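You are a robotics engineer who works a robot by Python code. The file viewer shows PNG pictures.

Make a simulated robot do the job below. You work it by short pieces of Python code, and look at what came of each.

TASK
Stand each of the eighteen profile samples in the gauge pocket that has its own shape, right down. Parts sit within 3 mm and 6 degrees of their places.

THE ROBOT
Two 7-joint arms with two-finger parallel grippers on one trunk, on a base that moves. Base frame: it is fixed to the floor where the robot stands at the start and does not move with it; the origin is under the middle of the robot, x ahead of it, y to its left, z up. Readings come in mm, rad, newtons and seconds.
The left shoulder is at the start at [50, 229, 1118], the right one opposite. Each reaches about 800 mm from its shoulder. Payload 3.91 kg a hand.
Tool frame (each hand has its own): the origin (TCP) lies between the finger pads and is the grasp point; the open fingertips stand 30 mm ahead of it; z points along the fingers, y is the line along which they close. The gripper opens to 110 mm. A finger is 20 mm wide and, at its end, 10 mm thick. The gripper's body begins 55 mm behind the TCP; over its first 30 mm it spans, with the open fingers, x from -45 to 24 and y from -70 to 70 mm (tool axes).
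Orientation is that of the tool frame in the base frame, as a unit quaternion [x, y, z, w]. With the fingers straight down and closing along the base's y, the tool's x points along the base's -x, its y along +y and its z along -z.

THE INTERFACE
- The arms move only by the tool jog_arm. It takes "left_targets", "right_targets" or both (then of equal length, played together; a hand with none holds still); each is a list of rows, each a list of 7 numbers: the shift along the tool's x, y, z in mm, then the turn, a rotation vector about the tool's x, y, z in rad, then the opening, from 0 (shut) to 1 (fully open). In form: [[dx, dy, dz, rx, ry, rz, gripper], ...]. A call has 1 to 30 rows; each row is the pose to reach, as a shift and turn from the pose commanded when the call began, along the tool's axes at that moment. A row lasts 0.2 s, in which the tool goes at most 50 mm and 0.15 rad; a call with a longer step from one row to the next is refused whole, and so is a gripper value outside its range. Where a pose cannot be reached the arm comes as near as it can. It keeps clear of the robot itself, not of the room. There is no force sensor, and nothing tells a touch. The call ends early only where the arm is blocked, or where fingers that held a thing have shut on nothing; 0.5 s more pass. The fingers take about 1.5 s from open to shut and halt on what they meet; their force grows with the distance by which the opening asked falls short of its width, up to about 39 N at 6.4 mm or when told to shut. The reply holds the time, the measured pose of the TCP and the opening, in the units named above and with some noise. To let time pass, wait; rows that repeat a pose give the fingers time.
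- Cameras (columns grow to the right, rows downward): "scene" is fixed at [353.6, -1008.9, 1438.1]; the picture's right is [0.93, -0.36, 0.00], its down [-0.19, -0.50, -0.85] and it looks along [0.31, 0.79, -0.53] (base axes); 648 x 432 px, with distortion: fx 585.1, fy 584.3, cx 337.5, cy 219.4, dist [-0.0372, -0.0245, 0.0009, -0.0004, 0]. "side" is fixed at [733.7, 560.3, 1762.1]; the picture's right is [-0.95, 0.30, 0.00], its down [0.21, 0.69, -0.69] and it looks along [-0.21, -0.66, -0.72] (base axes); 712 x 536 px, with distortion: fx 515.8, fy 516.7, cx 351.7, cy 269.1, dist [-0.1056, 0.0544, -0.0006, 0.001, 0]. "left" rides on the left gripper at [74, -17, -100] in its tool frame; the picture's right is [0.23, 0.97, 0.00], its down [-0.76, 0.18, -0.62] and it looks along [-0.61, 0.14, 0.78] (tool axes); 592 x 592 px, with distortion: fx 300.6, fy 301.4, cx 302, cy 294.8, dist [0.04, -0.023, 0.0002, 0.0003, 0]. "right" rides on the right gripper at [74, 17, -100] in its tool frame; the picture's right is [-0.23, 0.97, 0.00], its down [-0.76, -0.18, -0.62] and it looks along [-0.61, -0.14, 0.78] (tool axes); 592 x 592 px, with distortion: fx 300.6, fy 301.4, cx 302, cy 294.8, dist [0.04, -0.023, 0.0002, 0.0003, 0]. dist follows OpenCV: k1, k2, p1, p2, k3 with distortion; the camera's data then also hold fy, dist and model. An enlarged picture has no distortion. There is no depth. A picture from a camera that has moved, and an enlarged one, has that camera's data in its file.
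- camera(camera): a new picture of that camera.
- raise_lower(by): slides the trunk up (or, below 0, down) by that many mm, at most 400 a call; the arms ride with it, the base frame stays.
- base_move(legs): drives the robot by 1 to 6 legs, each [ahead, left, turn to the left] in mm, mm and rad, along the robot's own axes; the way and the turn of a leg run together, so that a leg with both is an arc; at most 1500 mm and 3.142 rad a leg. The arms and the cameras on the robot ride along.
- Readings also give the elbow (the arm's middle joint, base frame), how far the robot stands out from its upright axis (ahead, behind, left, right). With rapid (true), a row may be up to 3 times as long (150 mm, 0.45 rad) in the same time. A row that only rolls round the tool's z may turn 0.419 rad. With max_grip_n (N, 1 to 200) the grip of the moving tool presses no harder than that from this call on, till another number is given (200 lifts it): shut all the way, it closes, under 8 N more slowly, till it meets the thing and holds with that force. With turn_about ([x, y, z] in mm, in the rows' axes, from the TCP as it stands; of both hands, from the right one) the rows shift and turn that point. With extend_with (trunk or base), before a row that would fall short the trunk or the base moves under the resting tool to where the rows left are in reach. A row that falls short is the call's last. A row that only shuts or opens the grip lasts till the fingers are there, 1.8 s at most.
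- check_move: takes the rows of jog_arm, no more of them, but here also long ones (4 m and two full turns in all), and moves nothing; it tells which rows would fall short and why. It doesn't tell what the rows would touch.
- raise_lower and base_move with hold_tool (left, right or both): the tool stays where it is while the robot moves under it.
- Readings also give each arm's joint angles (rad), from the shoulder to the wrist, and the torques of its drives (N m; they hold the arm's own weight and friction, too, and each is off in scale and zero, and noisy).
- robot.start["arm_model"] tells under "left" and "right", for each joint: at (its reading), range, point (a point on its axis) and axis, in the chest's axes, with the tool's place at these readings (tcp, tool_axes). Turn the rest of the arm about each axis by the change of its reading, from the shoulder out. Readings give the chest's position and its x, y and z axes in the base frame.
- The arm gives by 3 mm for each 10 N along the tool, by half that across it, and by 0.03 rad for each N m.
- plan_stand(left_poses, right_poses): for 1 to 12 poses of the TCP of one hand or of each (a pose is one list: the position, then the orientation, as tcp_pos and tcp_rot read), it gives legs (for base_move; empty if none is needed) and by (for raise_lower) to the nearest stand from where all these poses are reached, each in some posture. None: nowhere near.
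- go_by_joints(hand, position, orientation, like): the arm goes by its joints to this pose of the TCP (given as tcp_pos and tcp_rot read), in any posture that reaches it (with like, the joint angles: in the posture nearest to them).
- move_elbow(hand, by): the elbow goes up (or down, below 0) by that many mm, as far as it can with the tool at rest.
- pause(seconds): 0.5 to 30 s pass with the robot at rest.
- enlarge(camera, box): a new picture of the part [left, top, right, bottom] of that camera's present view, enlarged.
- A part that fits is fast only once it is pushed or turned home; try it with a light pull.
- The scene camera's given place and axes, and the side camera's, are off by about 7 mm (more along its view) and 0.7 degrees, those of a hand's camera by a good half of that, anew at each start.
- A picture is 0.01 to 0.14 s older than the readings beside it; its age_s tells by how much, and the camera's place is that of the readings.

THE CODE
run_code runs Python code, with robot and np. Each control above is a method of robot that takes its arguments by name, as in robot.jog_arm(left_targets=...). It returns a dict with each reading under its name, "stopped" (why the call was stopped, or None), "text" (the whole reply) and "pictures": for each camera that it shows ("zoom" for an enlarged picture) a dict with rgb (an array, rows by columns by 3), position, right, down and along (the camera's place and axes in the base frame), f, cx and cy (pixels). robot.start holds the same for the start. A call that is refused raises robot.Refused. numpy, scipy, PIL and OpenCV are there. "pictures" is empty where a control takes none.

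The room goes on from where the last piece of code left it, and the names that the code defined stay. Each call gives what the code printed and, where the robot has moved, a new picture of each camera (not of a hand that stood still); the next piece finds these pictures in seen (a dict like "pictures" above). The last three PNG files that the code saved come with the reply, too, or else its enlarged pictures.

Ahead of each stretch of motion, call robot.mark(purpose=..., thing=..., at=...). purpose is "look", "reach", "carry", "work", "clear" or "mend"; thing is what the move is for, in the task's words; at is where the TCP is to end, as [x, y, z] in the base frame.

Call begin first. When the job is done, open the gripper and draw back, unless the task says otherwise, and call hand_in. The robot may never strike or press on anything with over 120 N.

Request:
begin()

```text
The code runs in /workdir/runs/start0.
t: 0.0
left_tcp_pos: [295.1, 328.6, 1109.1]
left_tcp_rot: [-0.001, 1.0, 0.0, -0.001]
left_finger_gap: 109.8
left_joint angles: [0.096, 2.016, 0.363, 2.169, -0.944, 1.667, -2.449]
left_joint torques: [4.34, 10.26, 2.76, -2.84, 0.08, -0.14, -0.06]
left_elbow: [54.0, 506.6, 1257.4]
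right_tcp_pos: [293.3, -332.8, 1195.8]
right_tcp_rot: [0.0, 1.0, -0.002, 0.0]
right_finger_gap: 110.0
right_joint angles: [0.026, 2.087, 0.613, 1.943, -0.822, 1.885, -2.487]
right_joint torques: [3.43, 6.95, 4.28, -4.19, 0.01, 0.02, 0.05]
right_elbow: [60.7, -491.0, 1284.0]
trunk travel left (down, up): [-338.0, 165.0]
robot x, y, heading: [-1.4, -2.9, -0.004]
stands out: [343.0, 295.0, 580.0, 567.0]
chest position: [0.2, -0.5, 1117.8]
chest axes: [[1.0, 0.0, 0.0], [0.0, 1.0, 0.0], [0.0, 0.0, 1.0]]
at 0 s; pictures: scene, right, left, side
```

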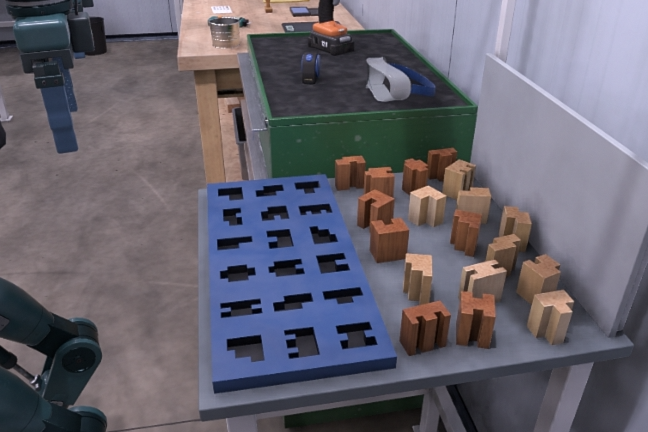

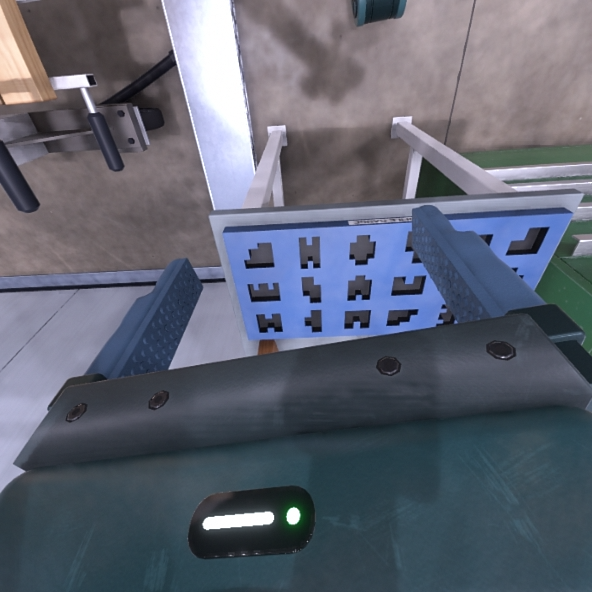

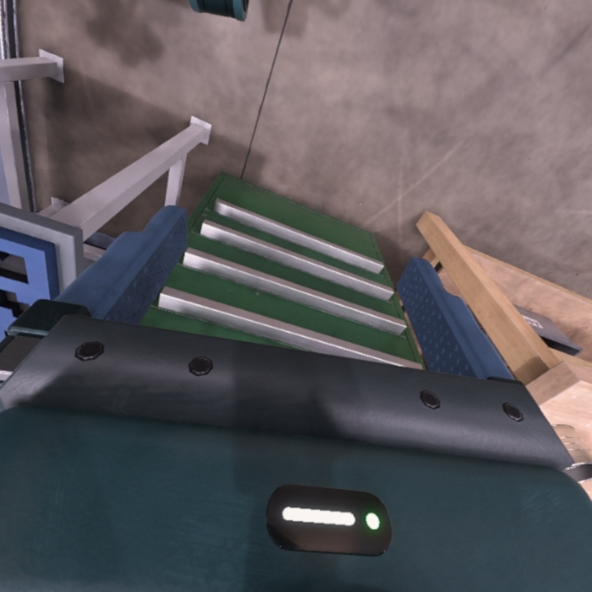

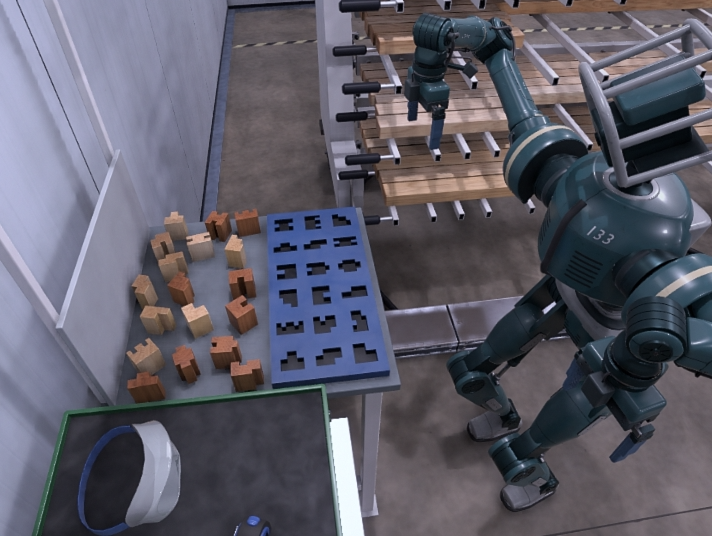

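```python
import cv2, json
from PIL import Image
print(robot.start.keys())
print(robot.start['text'] if 'text' in robot.start else '')
print(json.dumps(robot.start['arm_model'],default=lambda o:o.tolist()))
for k,p in robot.start['pictures'].items():
    print(k,{a:(b if a!='rgb' else b.shape) for a,b in p.items()})
r=robot.enlarge(camera='scene',box=[190,160,420,400])
z=r['pictures']['zoom']
print({a:(b if a!='rgb' else b.shape) for a,b in z.items()})
r2=robot.enlarge(camera='scene',box=[320,130,600,370])
r3=robot.enlarge(camera='side',box=[110,195,290,415])
```

```text
dict_keys(['stopped', 'text', 't', 'left_tcp_pos', 'left_tcp_rot', 'left_finger_gap', 'left_joint angles', 'left_joint torques', 'left_elbow', 'right_tcp_pos', 'right_tcp_rot', 'right_finger_gap', 'right_joint angles', 'right_joint torques', 'right_elbow', 'trunk travel left (down, up)', 'robot x, y, heading', 'stands out', 'chest position', 'chest axes', 'pictures', 'arm_model'])
t: 0.0
left_tcp_pos: [295.1, 328.6, 1109.1]
left_tcp_rot: [-0.001, 1.0, 0.0, -0.001]
left_finger_gap: 109.8
left_joint angles: [0.096, 2.016, 0.363, 2.169, -0.944, 1.667, -2.449]
left_joint torques: [4.34, 10.26, 2.76, -2.84, 0.08, -0.14, -0.06]
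left_elbow: [54.0, 506.6, 1257.4]
right_tcp_pos: [293.3, -332.8, 1195.8]
right_tcp_rot: [0.0, 1.0, -0.002, 0.0]
right_finger_gap: 110.0
right_joint angles: [0.026, 2.087, 0.613, 1.943, -0.822, 1.885, -2.487]
right_joint torques: [3.43, 6.95, 4.28, -4.19, 0.01, 0.02, 0.05]
right_elbow: [60.7, -491.0, 1284.0]
trunk travel left (down, up): [-338.0, 165.0]
robot x, y, heading: [-1.4, -2.9, -0.004]
stands out: [343.0, 295.0, 580.0, 567.0]
chest position: [0.2, -0.5, 1117.8]
chest axes: [[1.0, 0.0, 0.0], [0.0, 1.0, 0.0], [0.0, 0.0, 1.0]]
{"left": {"at": [0.09564, 2.01533, 0.36268, 2.17014, -0.9444, 1.66609, -2.44957], "range": [[-1.15192, 2.96706], [-0.40143, 2.56563], [-2.56563, 2.56563], [0.03491, 2.51327], [-2.86234, 2.86234], [-2.00713, 2.00713], [-3.00197, 3.00197]], "point": [[50.0, 164.6, 0.0], [50.0, 229.0, 0.0], [46.2, 313.0, 39.8], [55.3, 505.8, 140.8], [138.3, 458.0, 161.7], [294.7, 328.5, 181.2], [294.7, 328.4, 126.2]], "axis": [[0.0, -1.0, 0.0], [0.9954, 0.0, 0.0955], [0.0411, -0.9028, -0.428], [0.4337, 0.402, -0.8064], [-0.7664, 0.6352, -0.0955], [0.6381, 0.7699, 0.0001], [-0.0003, 0.0001, 1.0]], "slides": [false, false, false, false, false, false, false], "tcp": [294.7, 328.4, -8.8], "tool_axes": [[-1.0, 0.0, -0.0003], [0.0, 1.0, -0.0001], [0.0003, -0.0001, -1.0]]}, "right": {"at": [0.02653, 2.08654, 0.61331, 1.94185, -0.82153, 1.88478, -2.4864], "range": [[-1.15192, 2.96706], [-0.40143, 2.56563], [-2.56563, 2.56563], [0.03491, 2.51327], [-2.86234, 2.86234], [-2.00713, 2.00713], [-3.00197, 3.00197]], "point": [[50.0, -164.6, 0.0], [50.0, -229.0, 0.0], [48.8, -309.9, 45.9], [62.0, -493.0, 163.3], [140.0, -451.5, 205.8], [293.8, -333.1, 268.6], [293.8, -333.2, 213.6]], "axis": [[0.0, -1.0, 0.0], [-0.9996, 0.0, -0.0265], [-0.0131, -0.8699, 0.4931], [-0.5943, 0.4033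, 0.6958], [0.7541, 0.5801, 0.3079], [-0.6094, 0.7929, -0.0012], [-0.0001, -0.0015, -1.0]], "slides": [false, false, false, false, false, false, false], "tcp": [293.8, -333.4, 78.6], "tool_axes": [[-1.0, -0.0001, 0.0001], [-0.0001, 1.0, -0.0015], [-0.0001, -0.0015, -1.0]]}}
scene {'position': array([  353.6, -1008.9,  1438.1]), 'right': array([ 0.9328, -0.3604,  0.    ]), 'down': array([-0.1916, -0.4958, -0.847 ]), 'along': array([ 0.3053,  0.7901, -0.5315]), 'f': 585.1, 'cx': 337.5, 'cy': 219.4, 'fy': 584.3, 'dist': array([-0.0372, -0.0245,  0.0009, -0.0004,  0.    ]), 'model': 'radial', 'age_s': 0.099, 'rgb': (432, 648, 3)}
right {'position': array([ 219.4, -315.8, 1296.3]), 'right': array([ 0.2268,  0.974 , -0.0028]), 'down': array([ 0.7636, -0.176 ,  0.6213]), 'along': array([ 0.6047, -0.143 , -0.7836]), 'f': 300.6, 'cx': 302.0, 'cy': 294.8, 'fy': 301.4, 'dist': array([ 0.04  , -0.023 ,  0.0002,  0.0003,  0.    ]), 'model': 'radial', 'age_s': 0.028, 'rgb': (592, 592, 3)}
left {'position': array([ 222.3,  312.5, 1208.7]), 'right': array([-2.249e-01,  9.743e-01, -8.000e-04]), 'down': array([0.7614, 0.1763, 0.6238]), 'along': array([ 0.608 ,  0.1397, -0.7816]), 'f': 300.6, 'cx': 302.0, 'cy': 294.8, 'fy': 301.4, 'dist': array([ 0.04  , -0.023 ,  0.0002,  0.0003,  0.    ]), 'model': 'radial', 'age_s': 0.024, 'rgb': (592, 592, 3)}
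side {'position': array([ 733.7,  560.3, 1762.1]), 'right': array([-0.9548,  0.2972,  0.    ]), 'down': array([ 0.2137,  0.6865, -0.695 ]), 'along': array([-0.2066, -0.6636, -0.719 ]), 'f': 515.8, 'cx': 351.7, 'cy': 269.1, 'fy': 516.7, 'dist': array([-0.1056,  0.0544, -0.0006,  0.001 ,  0.    ]), 'model': 'radial', 'age_s': 0.077, 'rgb': (536, 712, 3)}
{'position': array([  353.6, -1008.9,  1438.1]), 'right': array([ 0.9328, -0.3604,  0.    ]), 'down': array([-0.1916, -0.4958, -0.847 ]), 'along': array([ 0.3053,  0.7901, -0.5315]), 'f': 1057.0, 'cx': 383.0, 'cy': 107.7, 'age_s': 0.099, 'rgb': (436, 648, 3)}
at 0 s; pictures: 002_zoom.png, 003_zoom.png, 004_zoom.png
```

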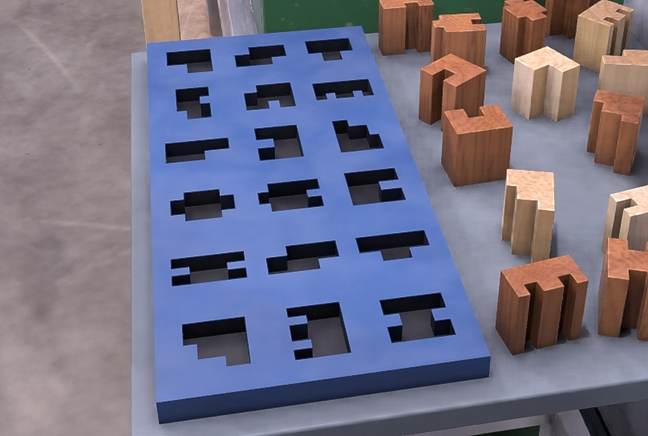

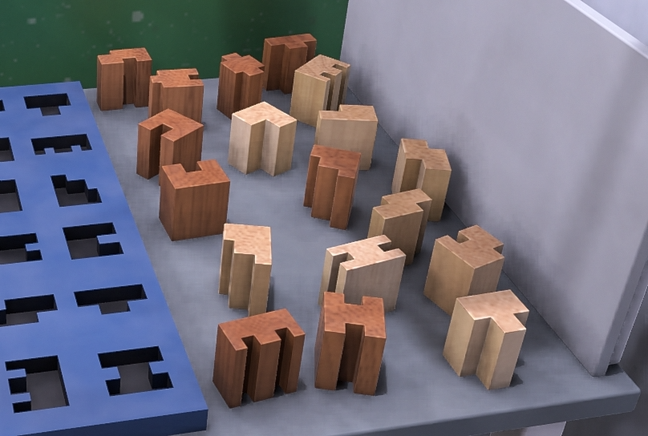

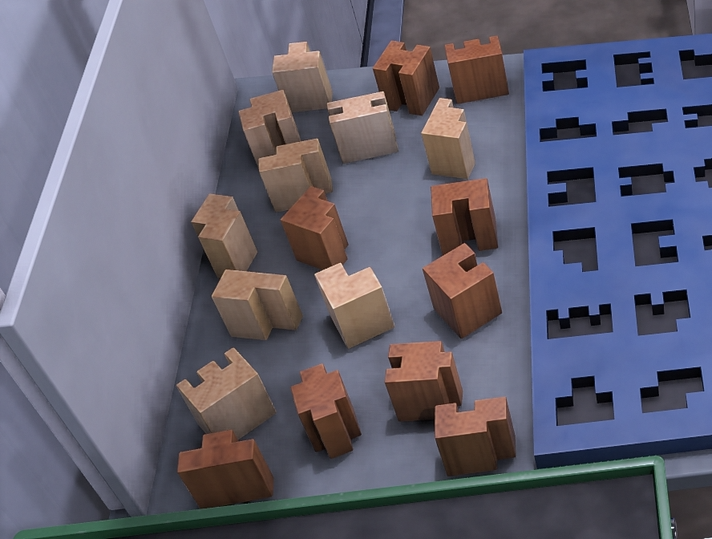

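```python
import os, pickle
def cam_R(p): return np.array([p['right'],p['down'],p['along']],float)
def project(p,P):
    P=np.asarray(P,float); sh=P.shape[:-1]
    Q=(P.reshape(-1,3)-p['position'])@cam_R(p).T
    x=Q[:,0]/Q[:,2]; y=Q[:,1]/Q[:,2]
    if 'dist' in p and p['dist'] is not None:
        k1,k2,p1,p2,k3=p['dist']; r2=x*x+y*y
        rad=1+k1*r2+k2*r2*r2+k3*r2**3
        x,y=x*rad+2*p1*x*y+p2*(r2+2*x*x), y*rad+p1*(r2+2*y*y)+2*p2*x*y
    return np.stack([p['f']*x+p['cx'],p.get('fy',p['f'])*y+p['cy']],-1).reshape(sh+(2,))
def ray(p,uv):
    uv=np.asarray(uv,float).reshape(-1,2)
    K=np.array([[p['f'],0,p['cx']],[0,p.get('fy',p['f']),p['cy']],[0,0,1]])
    d=np.array(p['dist'],float) if 'dist' in p else np.zeros(5)
    n=cv2.undistortPointsIter(uv.reshape(-1,1,2),K,d,None,None,(cv2.TERM_CRITERIA_COUNT,30,0)).reshape(-1,2)
    v=np.c_[n,np.ones(len(n))]@cam_R(p)
    return v/np.linalg.norm(v,axis=1,keepdims=True)
def on_z(p,uv,z):
    v=ray(p,uv); t=(z-p['position'][2])/v[:,2]
    return p['position']+v*t[:,None]
def triang(ps,uvs):
    A=np.zeros((3,3));b=np.zeros(3)
    for p,uv in zip(ps,uvs):
        v=ray(p,uv)[0]; M=np.eye(3)-np.outer(v,v); A+=M; b+=M@p['position']
    X=np.linalg.solve(A,b)
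    res=[np.linalg.norm(np.cross(X-p['position'],ray(p,uv)[0])) for p,uv in zip(ps,uvs)]
    return X,res
def zoom(cam,box): return robot.enlarge(camera=cam,box=[int(b) for b in box])['pictures']['zoom']
def save(name,img): Image.fromarray(np.ascontiguousarray(img).astype(np.uint8)).save(name)
zs1=z
zs2=zoom('side',[255,200,405,400])
print(zs2['f'],zs2['cx'],zs2['cy'],zs2['rgb'].shape)
save('a.png',cv2.resize(zs1['rgb'],None,fx=2,fy=2,interpolation=cv2.INTER_CUBIC))
save('b.png',cv2.resize(zs2['rgb'],None,fx=2,fy=2,interpolation=cv2.INTER_CUBIC))
```

```text
1378.9 414.9 185.4 (539, 712, 3)
at 0 s; pictures: a.png, b.png
```

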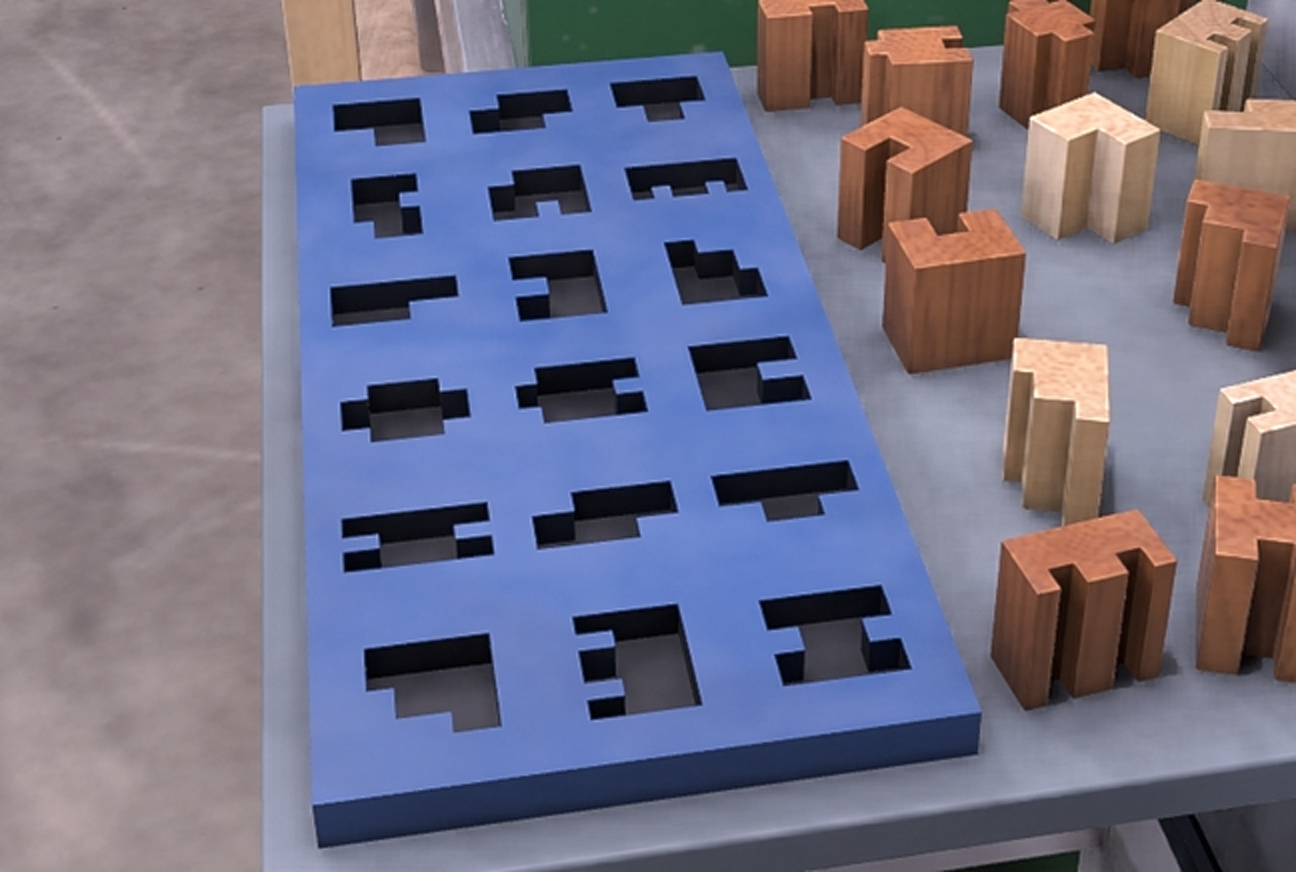

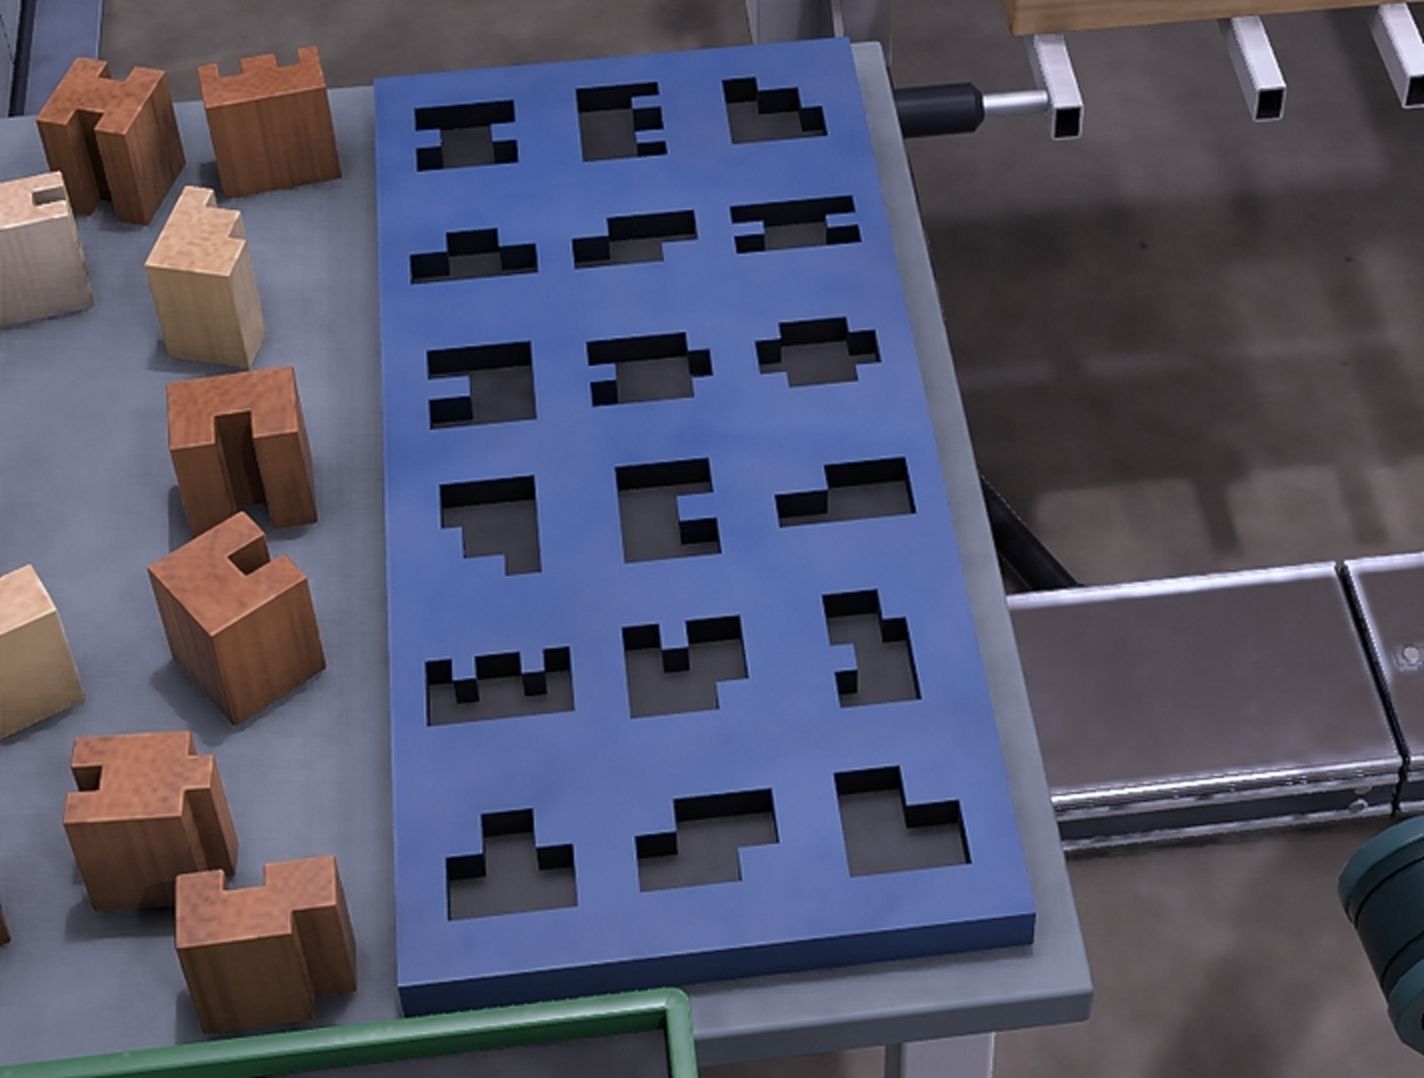

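```python
def u2(p): return (np.array(p)+0.5)/2-0.5
prs=[((313,805),(849,37)),((980,712),(374,78)),((723,52),(399,988)),((294,86),(1035,912)),
     ((1001,543),(326,83)),((1138,510),(205,103))]
for a,b in prs:
    X,res=triang([zs1,zs2],[u2(a),u2(b)]); print(X.round(1),np.round(res,1))
pr=robot.start['pictures']['right']
zr=zoom('right',[200,180,592,360])
print(zr['f'],zr['rgb'].shape)
save('a.png',cv2.resize(zr['rgb'],None,fx=2,fy=2,interpolation=cv2.INTER_CUBIC))
```

```text
[ 395.9 -477.6  877.3] [4.6 4.6]
[ 631.6 -517.8  875.1] [4.4 4.4]
[720.3  -1.7 876.9] [3.9 3.9]
[485.2  37.9 879.7] [5.5 5.5]
[ 658.6 -475.   912.8] [4.1 4.1]
[ 715.9 -476.8  913.1] [4. 4.]
460.3 (592, 592, 3)
at 0 s; pictures: a.png
```

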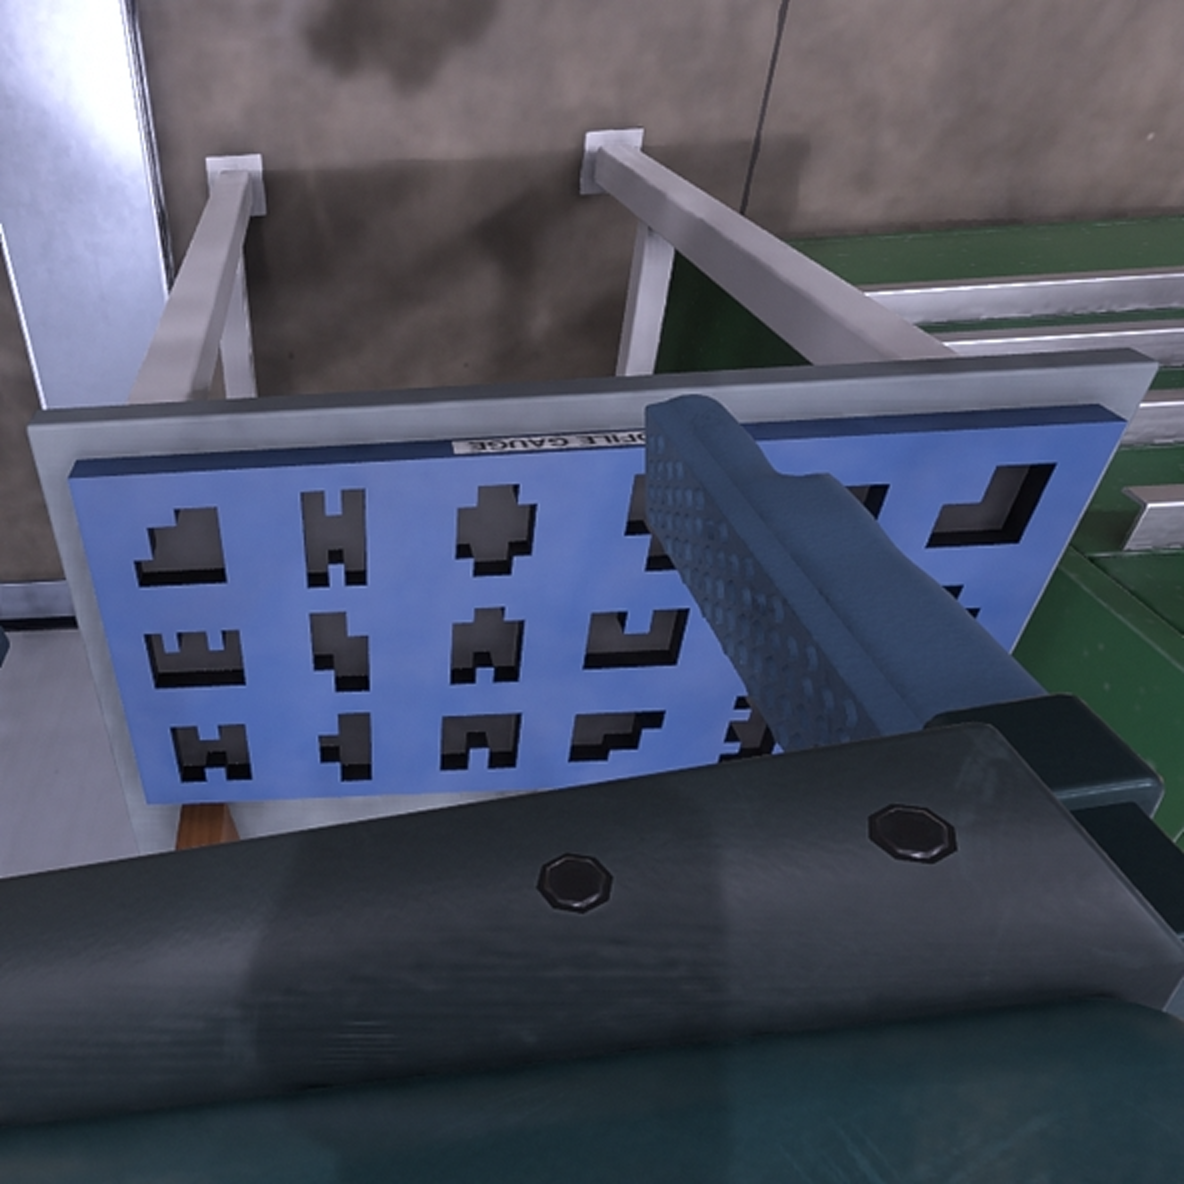

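```python
import time
def mosaic(cam,box,S=5.5,rep=1):
    p0=robot.camera(camera=cam)['pictures'][cam]
    H,W=p0['rgb'].shape[:2]
    bw,bh=W/S,H/S
    nx=int(np.ceil((box[2]-box[0]-bw)/(bw*0.8)))+1; ny=int(np.ceil((box[3]-box[1]-bh)/(bh*0.8)))+1
    tiles=[]
    for y in np.linspace(box[1],box[3]-bh,ny):
        for x in np.linspace(box[0],box[2]-bw,nx):
            for _ in range(rep):
                tiles.append(zoom(cam,[x,y,x+bw,y+bh]))
    f=np.median([t['f'] for t in tiles])
    x0=min(-t['cx']/t['f'] for t in tiles);x1=max((t['rgb'].shape[1]-t['cx'])/t['f'] for t in tiles)
    y0=min(-t['cy']/t['f'] for t in tiles);y1=max((t['rgb'].shape[0]-t['cy'])/t['f'] for t in tiles)
    Wm,Hm=int((x1-x0)*f),int((y1-y0)*f); cx,cy=-x0*f,-y0*f
    acc=np.zeros((Hm,Wm,3),np.float32);w=np.zeros((Hm,Wm),np.float32)
    for t in tiles:
        s=f/t['f'];M=np.array([[s,0,cx-s*t['cx']],[0,s,cy-s*t['cy']]])
        h_,w_=t['rgb'].shape[:2]
        wt=np.outer(np.minimum(np.arange(h_),np.arange(h_)[::-1]),np.minimum(np.arange(w_),np.arange(w_)[::-1])).astype(np.float32)
        ww=cv2.warpAffine(wt,M,(Wm,Hm))
        acc+=cv2.warpAffine(t['rgb'].astype(np.float32),M,(Wm,Hm),flags=cv2.INTER_CUBIC,borderMode=cv2.BORDER_REPLICATE)*ww[...,None];w+=ww
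    out={k:tiles[0][k] for k in('position','right','down','along')}
    out.update(f=f,cx=cx,cy=cy,rgb=np.clip(acc/np.maximum(w,1e-6)[...,None],0,255).astype(np.uint8))
    return out,tiles
t0=time.time()
mS,tS=mosaic('scene',[195,135,595,400])
print(time.time()-t0,len(tS),mS['rgb'].shape,mS['f'])
mD,tD=mosaic('side',[115,198,402,412])
print(time.time()-t0,len(tD),mD['rgb'].shape,mD['f'])
save('a.png',mS['rgb']);save('b.png',mD['rgb'])
```

```text
15.860579013824463 16 (1484, 2227, 3) 3220.4
26.352113008499146 9 (1190, 1586, 3) 2778.8
at 0 s; pictures: b.png
```

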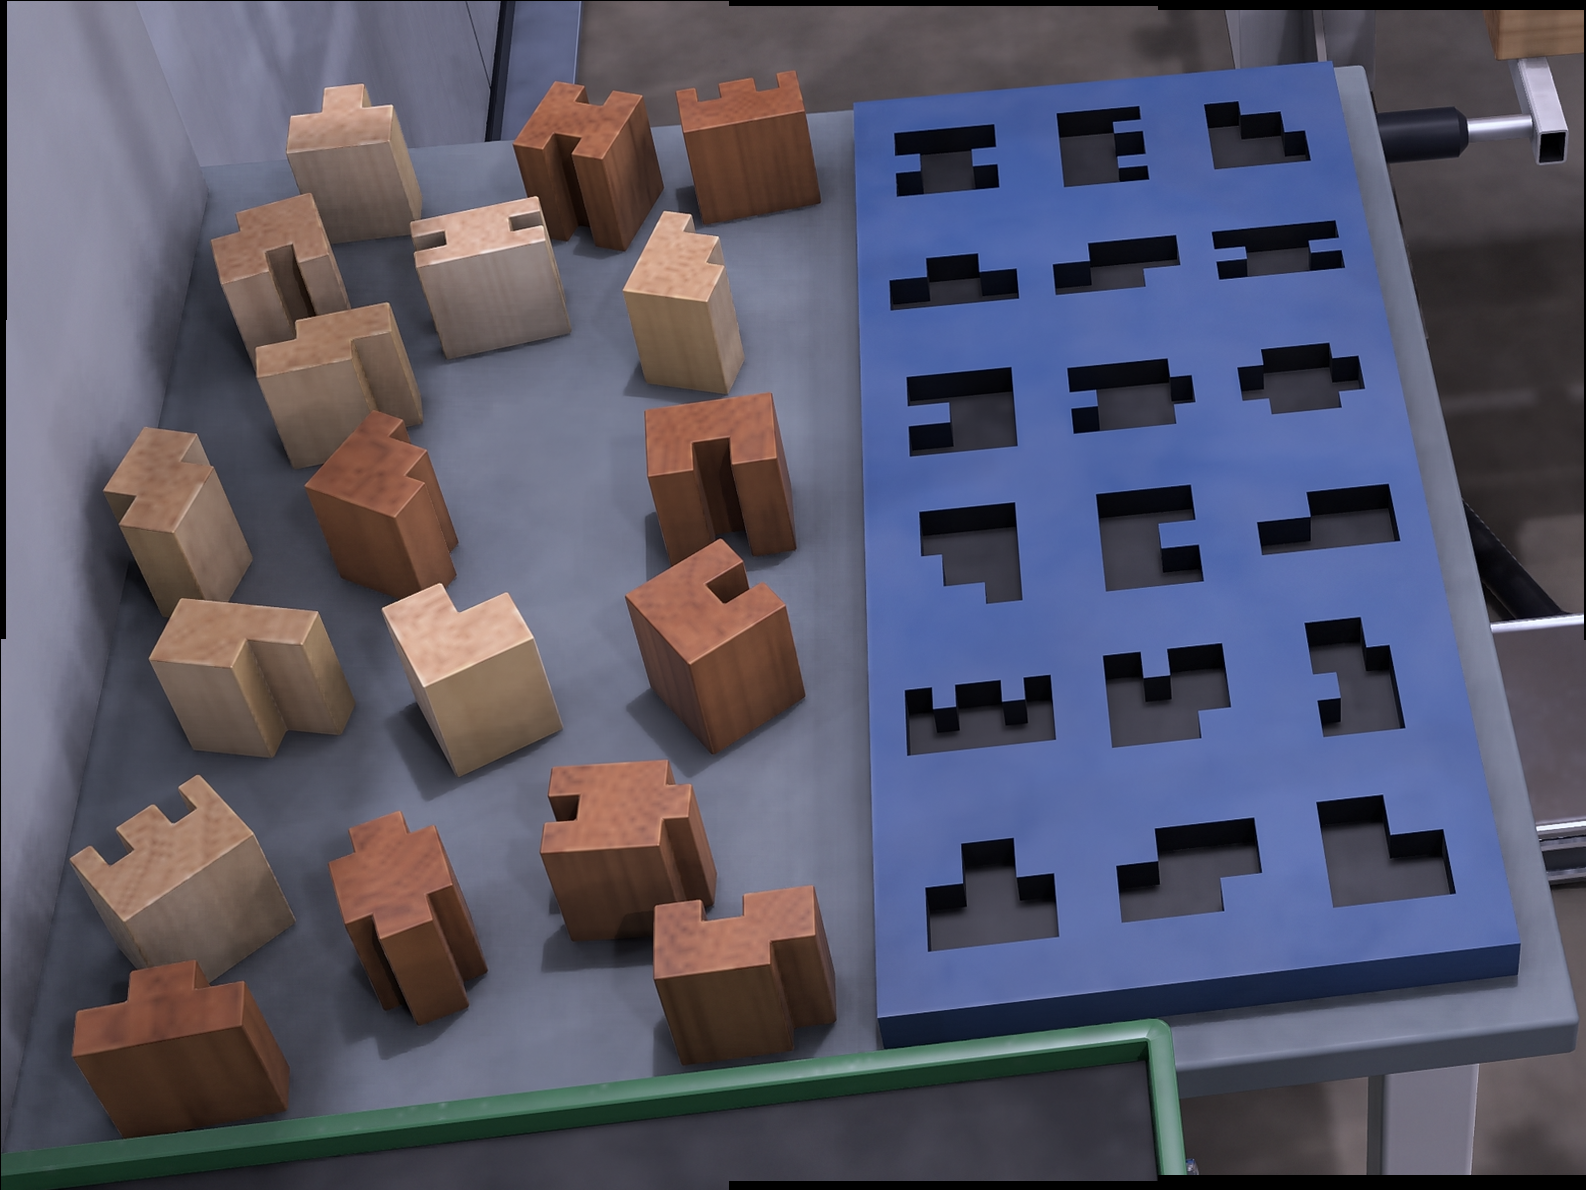

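View /workdir/runs/start0/a.png

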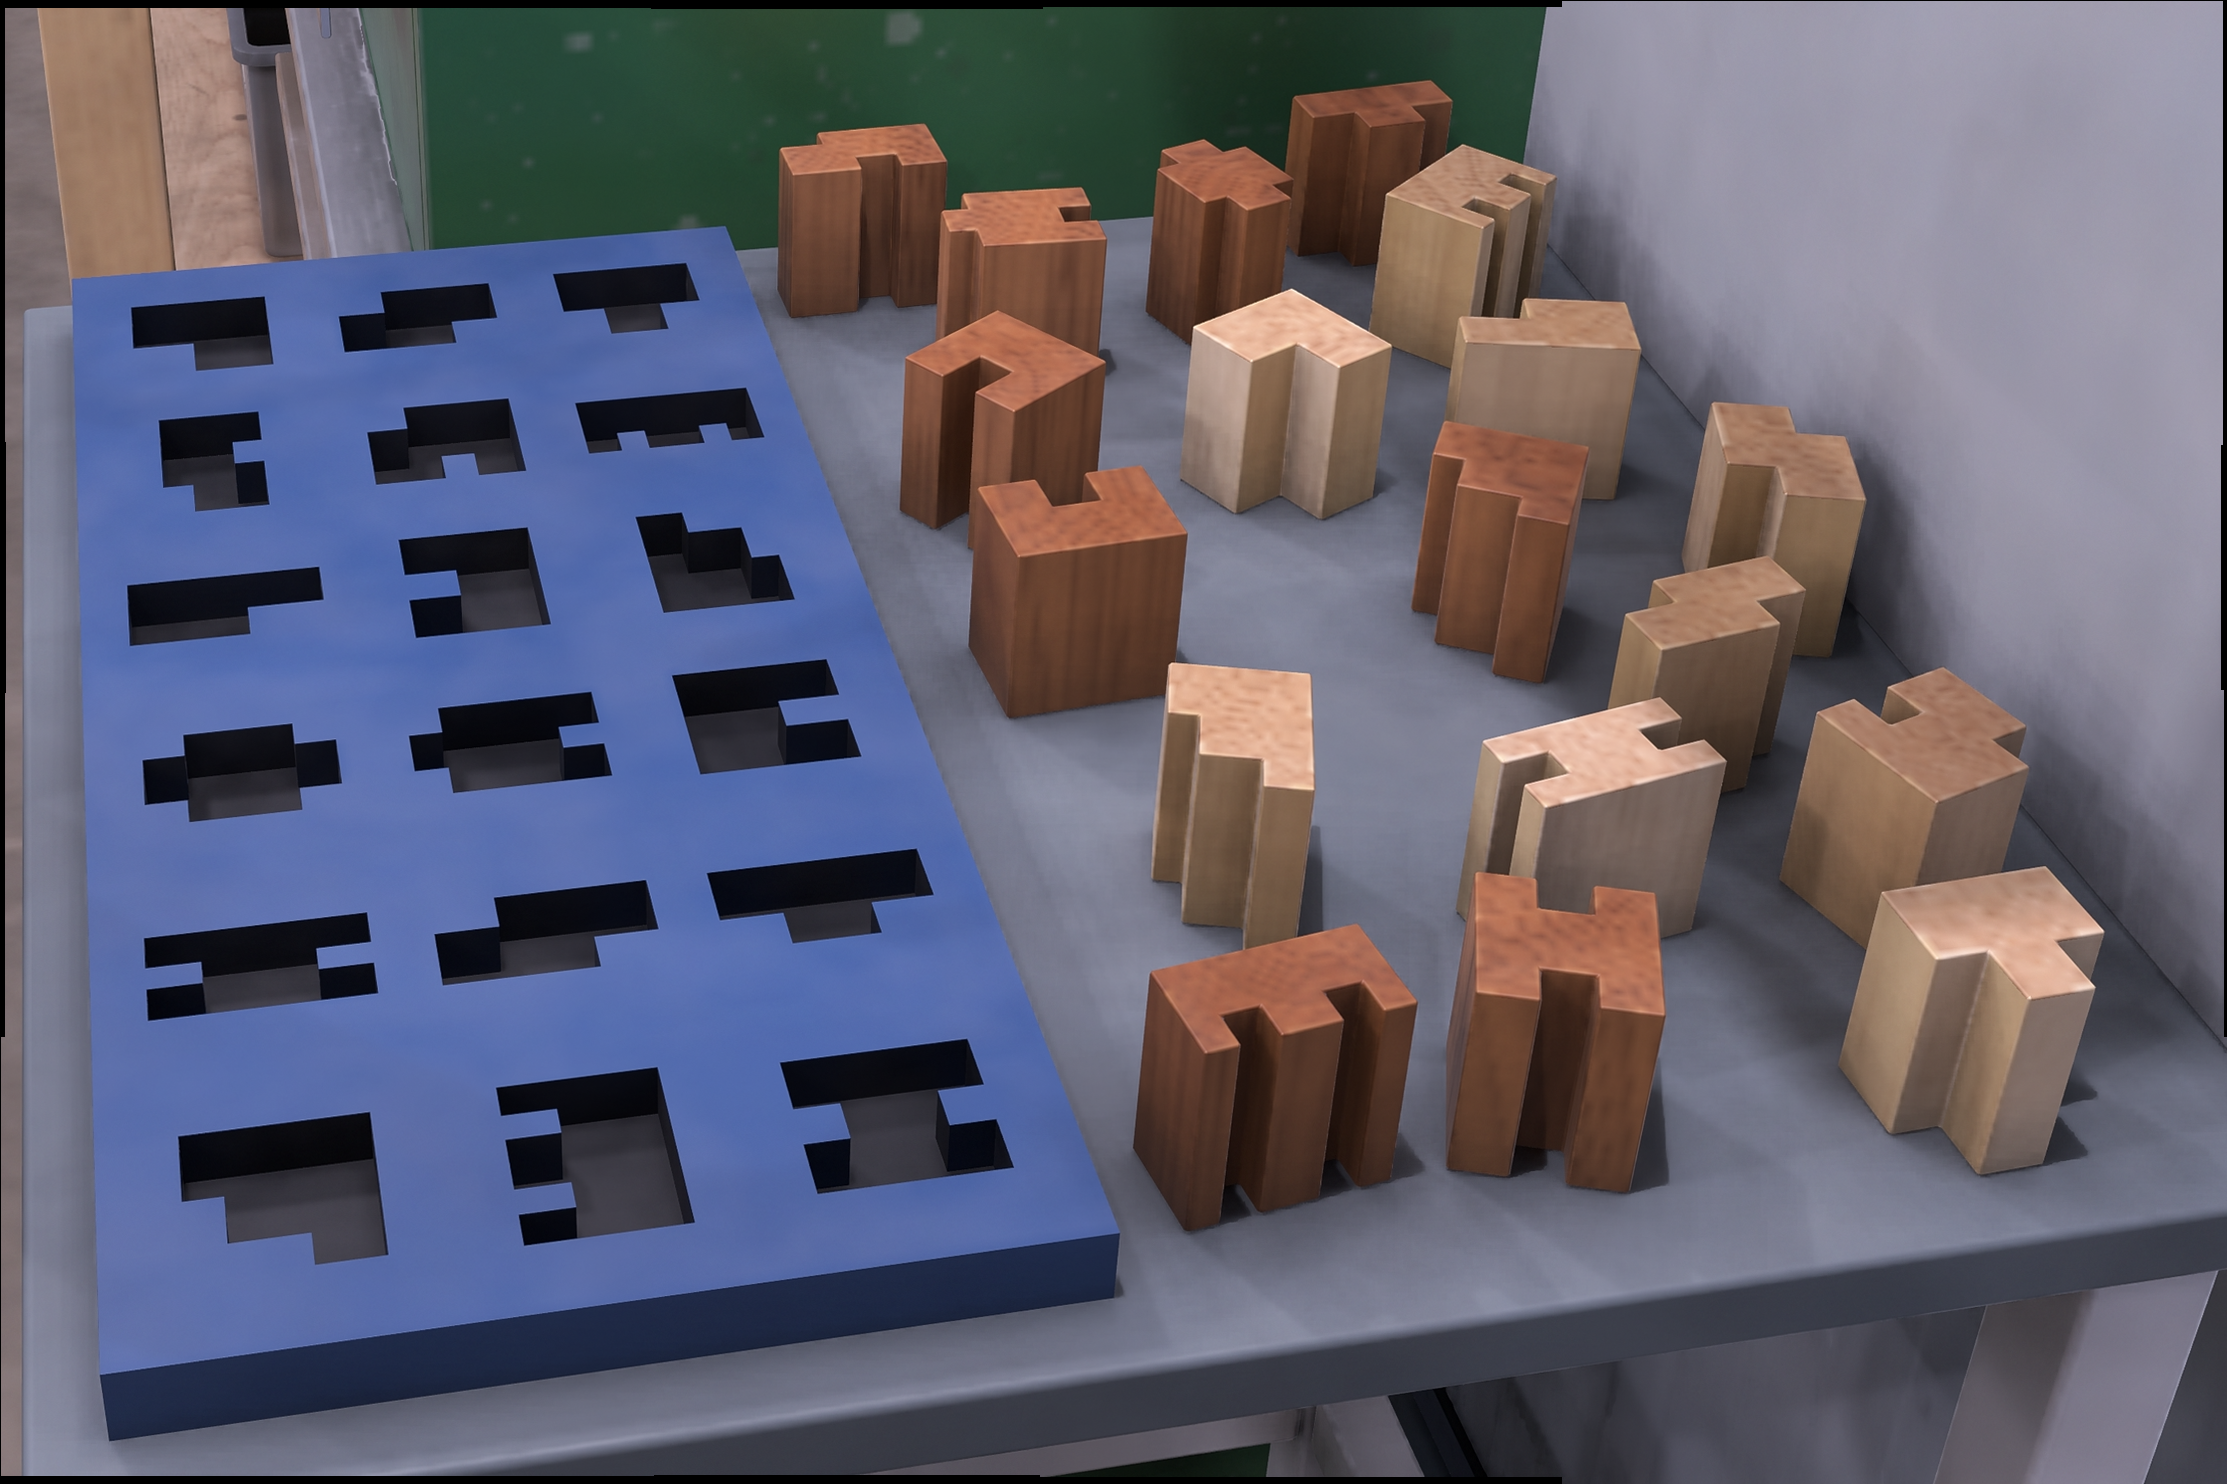

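```python
from scipy.optimize import least_squares
from scipy.spatial.transform import Rotation as Rot
from scipy import ndimage as ndi
pickle.dump((mS,mD),open('mos0.pkl','wb'))
PW,PL=239.,524.
cS=np.array([(100,1375),(1120,1233),(725,226),(72,279)],float)
cD=np.array([(1332,61),(853,102),(878,1018),(1520,943)],float)
cP=np.array([(0,0),(PW,0),(PW,PL),(0,PL)],float)
def pnp(m,c):
    K=np.array([[m['f'],0,m['cx']],[0,m['f'],m['cy']],[0,0,1]])
    ok,rv,tv=cv2.solvePnP(np.c_[cP,np.zeros(4)],c,K,None,flags=cv2.SOLVEPNP_IPPE)
    rv,tv=cv2.solvePnPRefineLM(np.c_[cP,np.zeros(4)],c,K,None,rv,tv)
    R=cv2.Rodrigues(rv)[0]; return R,(-R.T@tv).ravel()
def withpose(m,R,C):
    o=dict(m);o.update(right=R[0],down=R[1],along=R[2],position=np.array(C));return o
qS=withpose(mS,*pnp(mS,cS));qD=withpose(mD,*pnp(mD,cD))
def ortho(p,z,u0,u1,v0,v1,s=4):
    U,V=np.meshgrid(np.arange(u0,u1,1/s),np.arange(v1,v0,-1/s))
    uv=project(p,np.stack([U,V,np.full_like(U,z)],-1)).astype(np.float32)
    return cv2.remap(p['rgb'],uv[...,0],uv[...,1],cv2.INTER_CUBIC)
oS=ortho(qS,0,-10,250,-10,534,3);oD=ortho(qD,0,-10,250,-10,534,3)
msk=((oD[...,2].astype(int)-oD[...,0])<35).astype(np.uint8)
cs,_=cv2.findContours(msk,cv2.RETR_LIST,cv2.CHAIN_APPROX_NONE)
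pock=[]
for c in cs:
    a=cv2.contourArea(c)/9
    if 600<a<3500:
        ap=cv2.approxPolyDP(c,5,True).reshape(-1,2)
        P=np.c_[ap[:,0]/3-10,534-ap[:,1]/3]
        pock.append(P)
pock.sort(key=lambda P:(round((P[:,1].max()+P[:,1].min())/2/86-0.5),P[:,0].mean()))
for P in pock: print(len(P),((P.max(0)+P.min(0))/2).round(1),(P.max(0)-P.min(0)).round(1))
save('a.png',np.hstack([oS,oD]))
```

```text
8 [43.7 49.5] [46.  48.3]
13 [119.5  49.3] [39.7 54. ]
12 [195.5  49.3] [48.3 46. ]
12 [ 43.7 134.3] [58. 32.]
8 [119.7 134.5] [58.  31.7]
8 [195.3 134.5] [58.  31.7]
12 [ 43.8 219.5] [54.3 40.3]
12 [119.7 219.7] [54. 40.]
8 [195.3 219.7] [46. 48.]
6 [ 43.8 304.5] [58.3 32.3]
9 [119.7 304.3] [40. 54.]
8 [195.5 304.7] [40.3 54. ]
10 [ 43.8 389.3] [32.3 58. ]
10 [119.7 389.5] [48.  46.3]
12 [195.3 389.5] [58.  32.3]
6 [ 43.8 474.3] [46.3 48. ]
8 [119.7 474.3] [54. 40.]
8 [195.5 474.5] [48.3 46.3]
at 0 s; pictures: a.png
```

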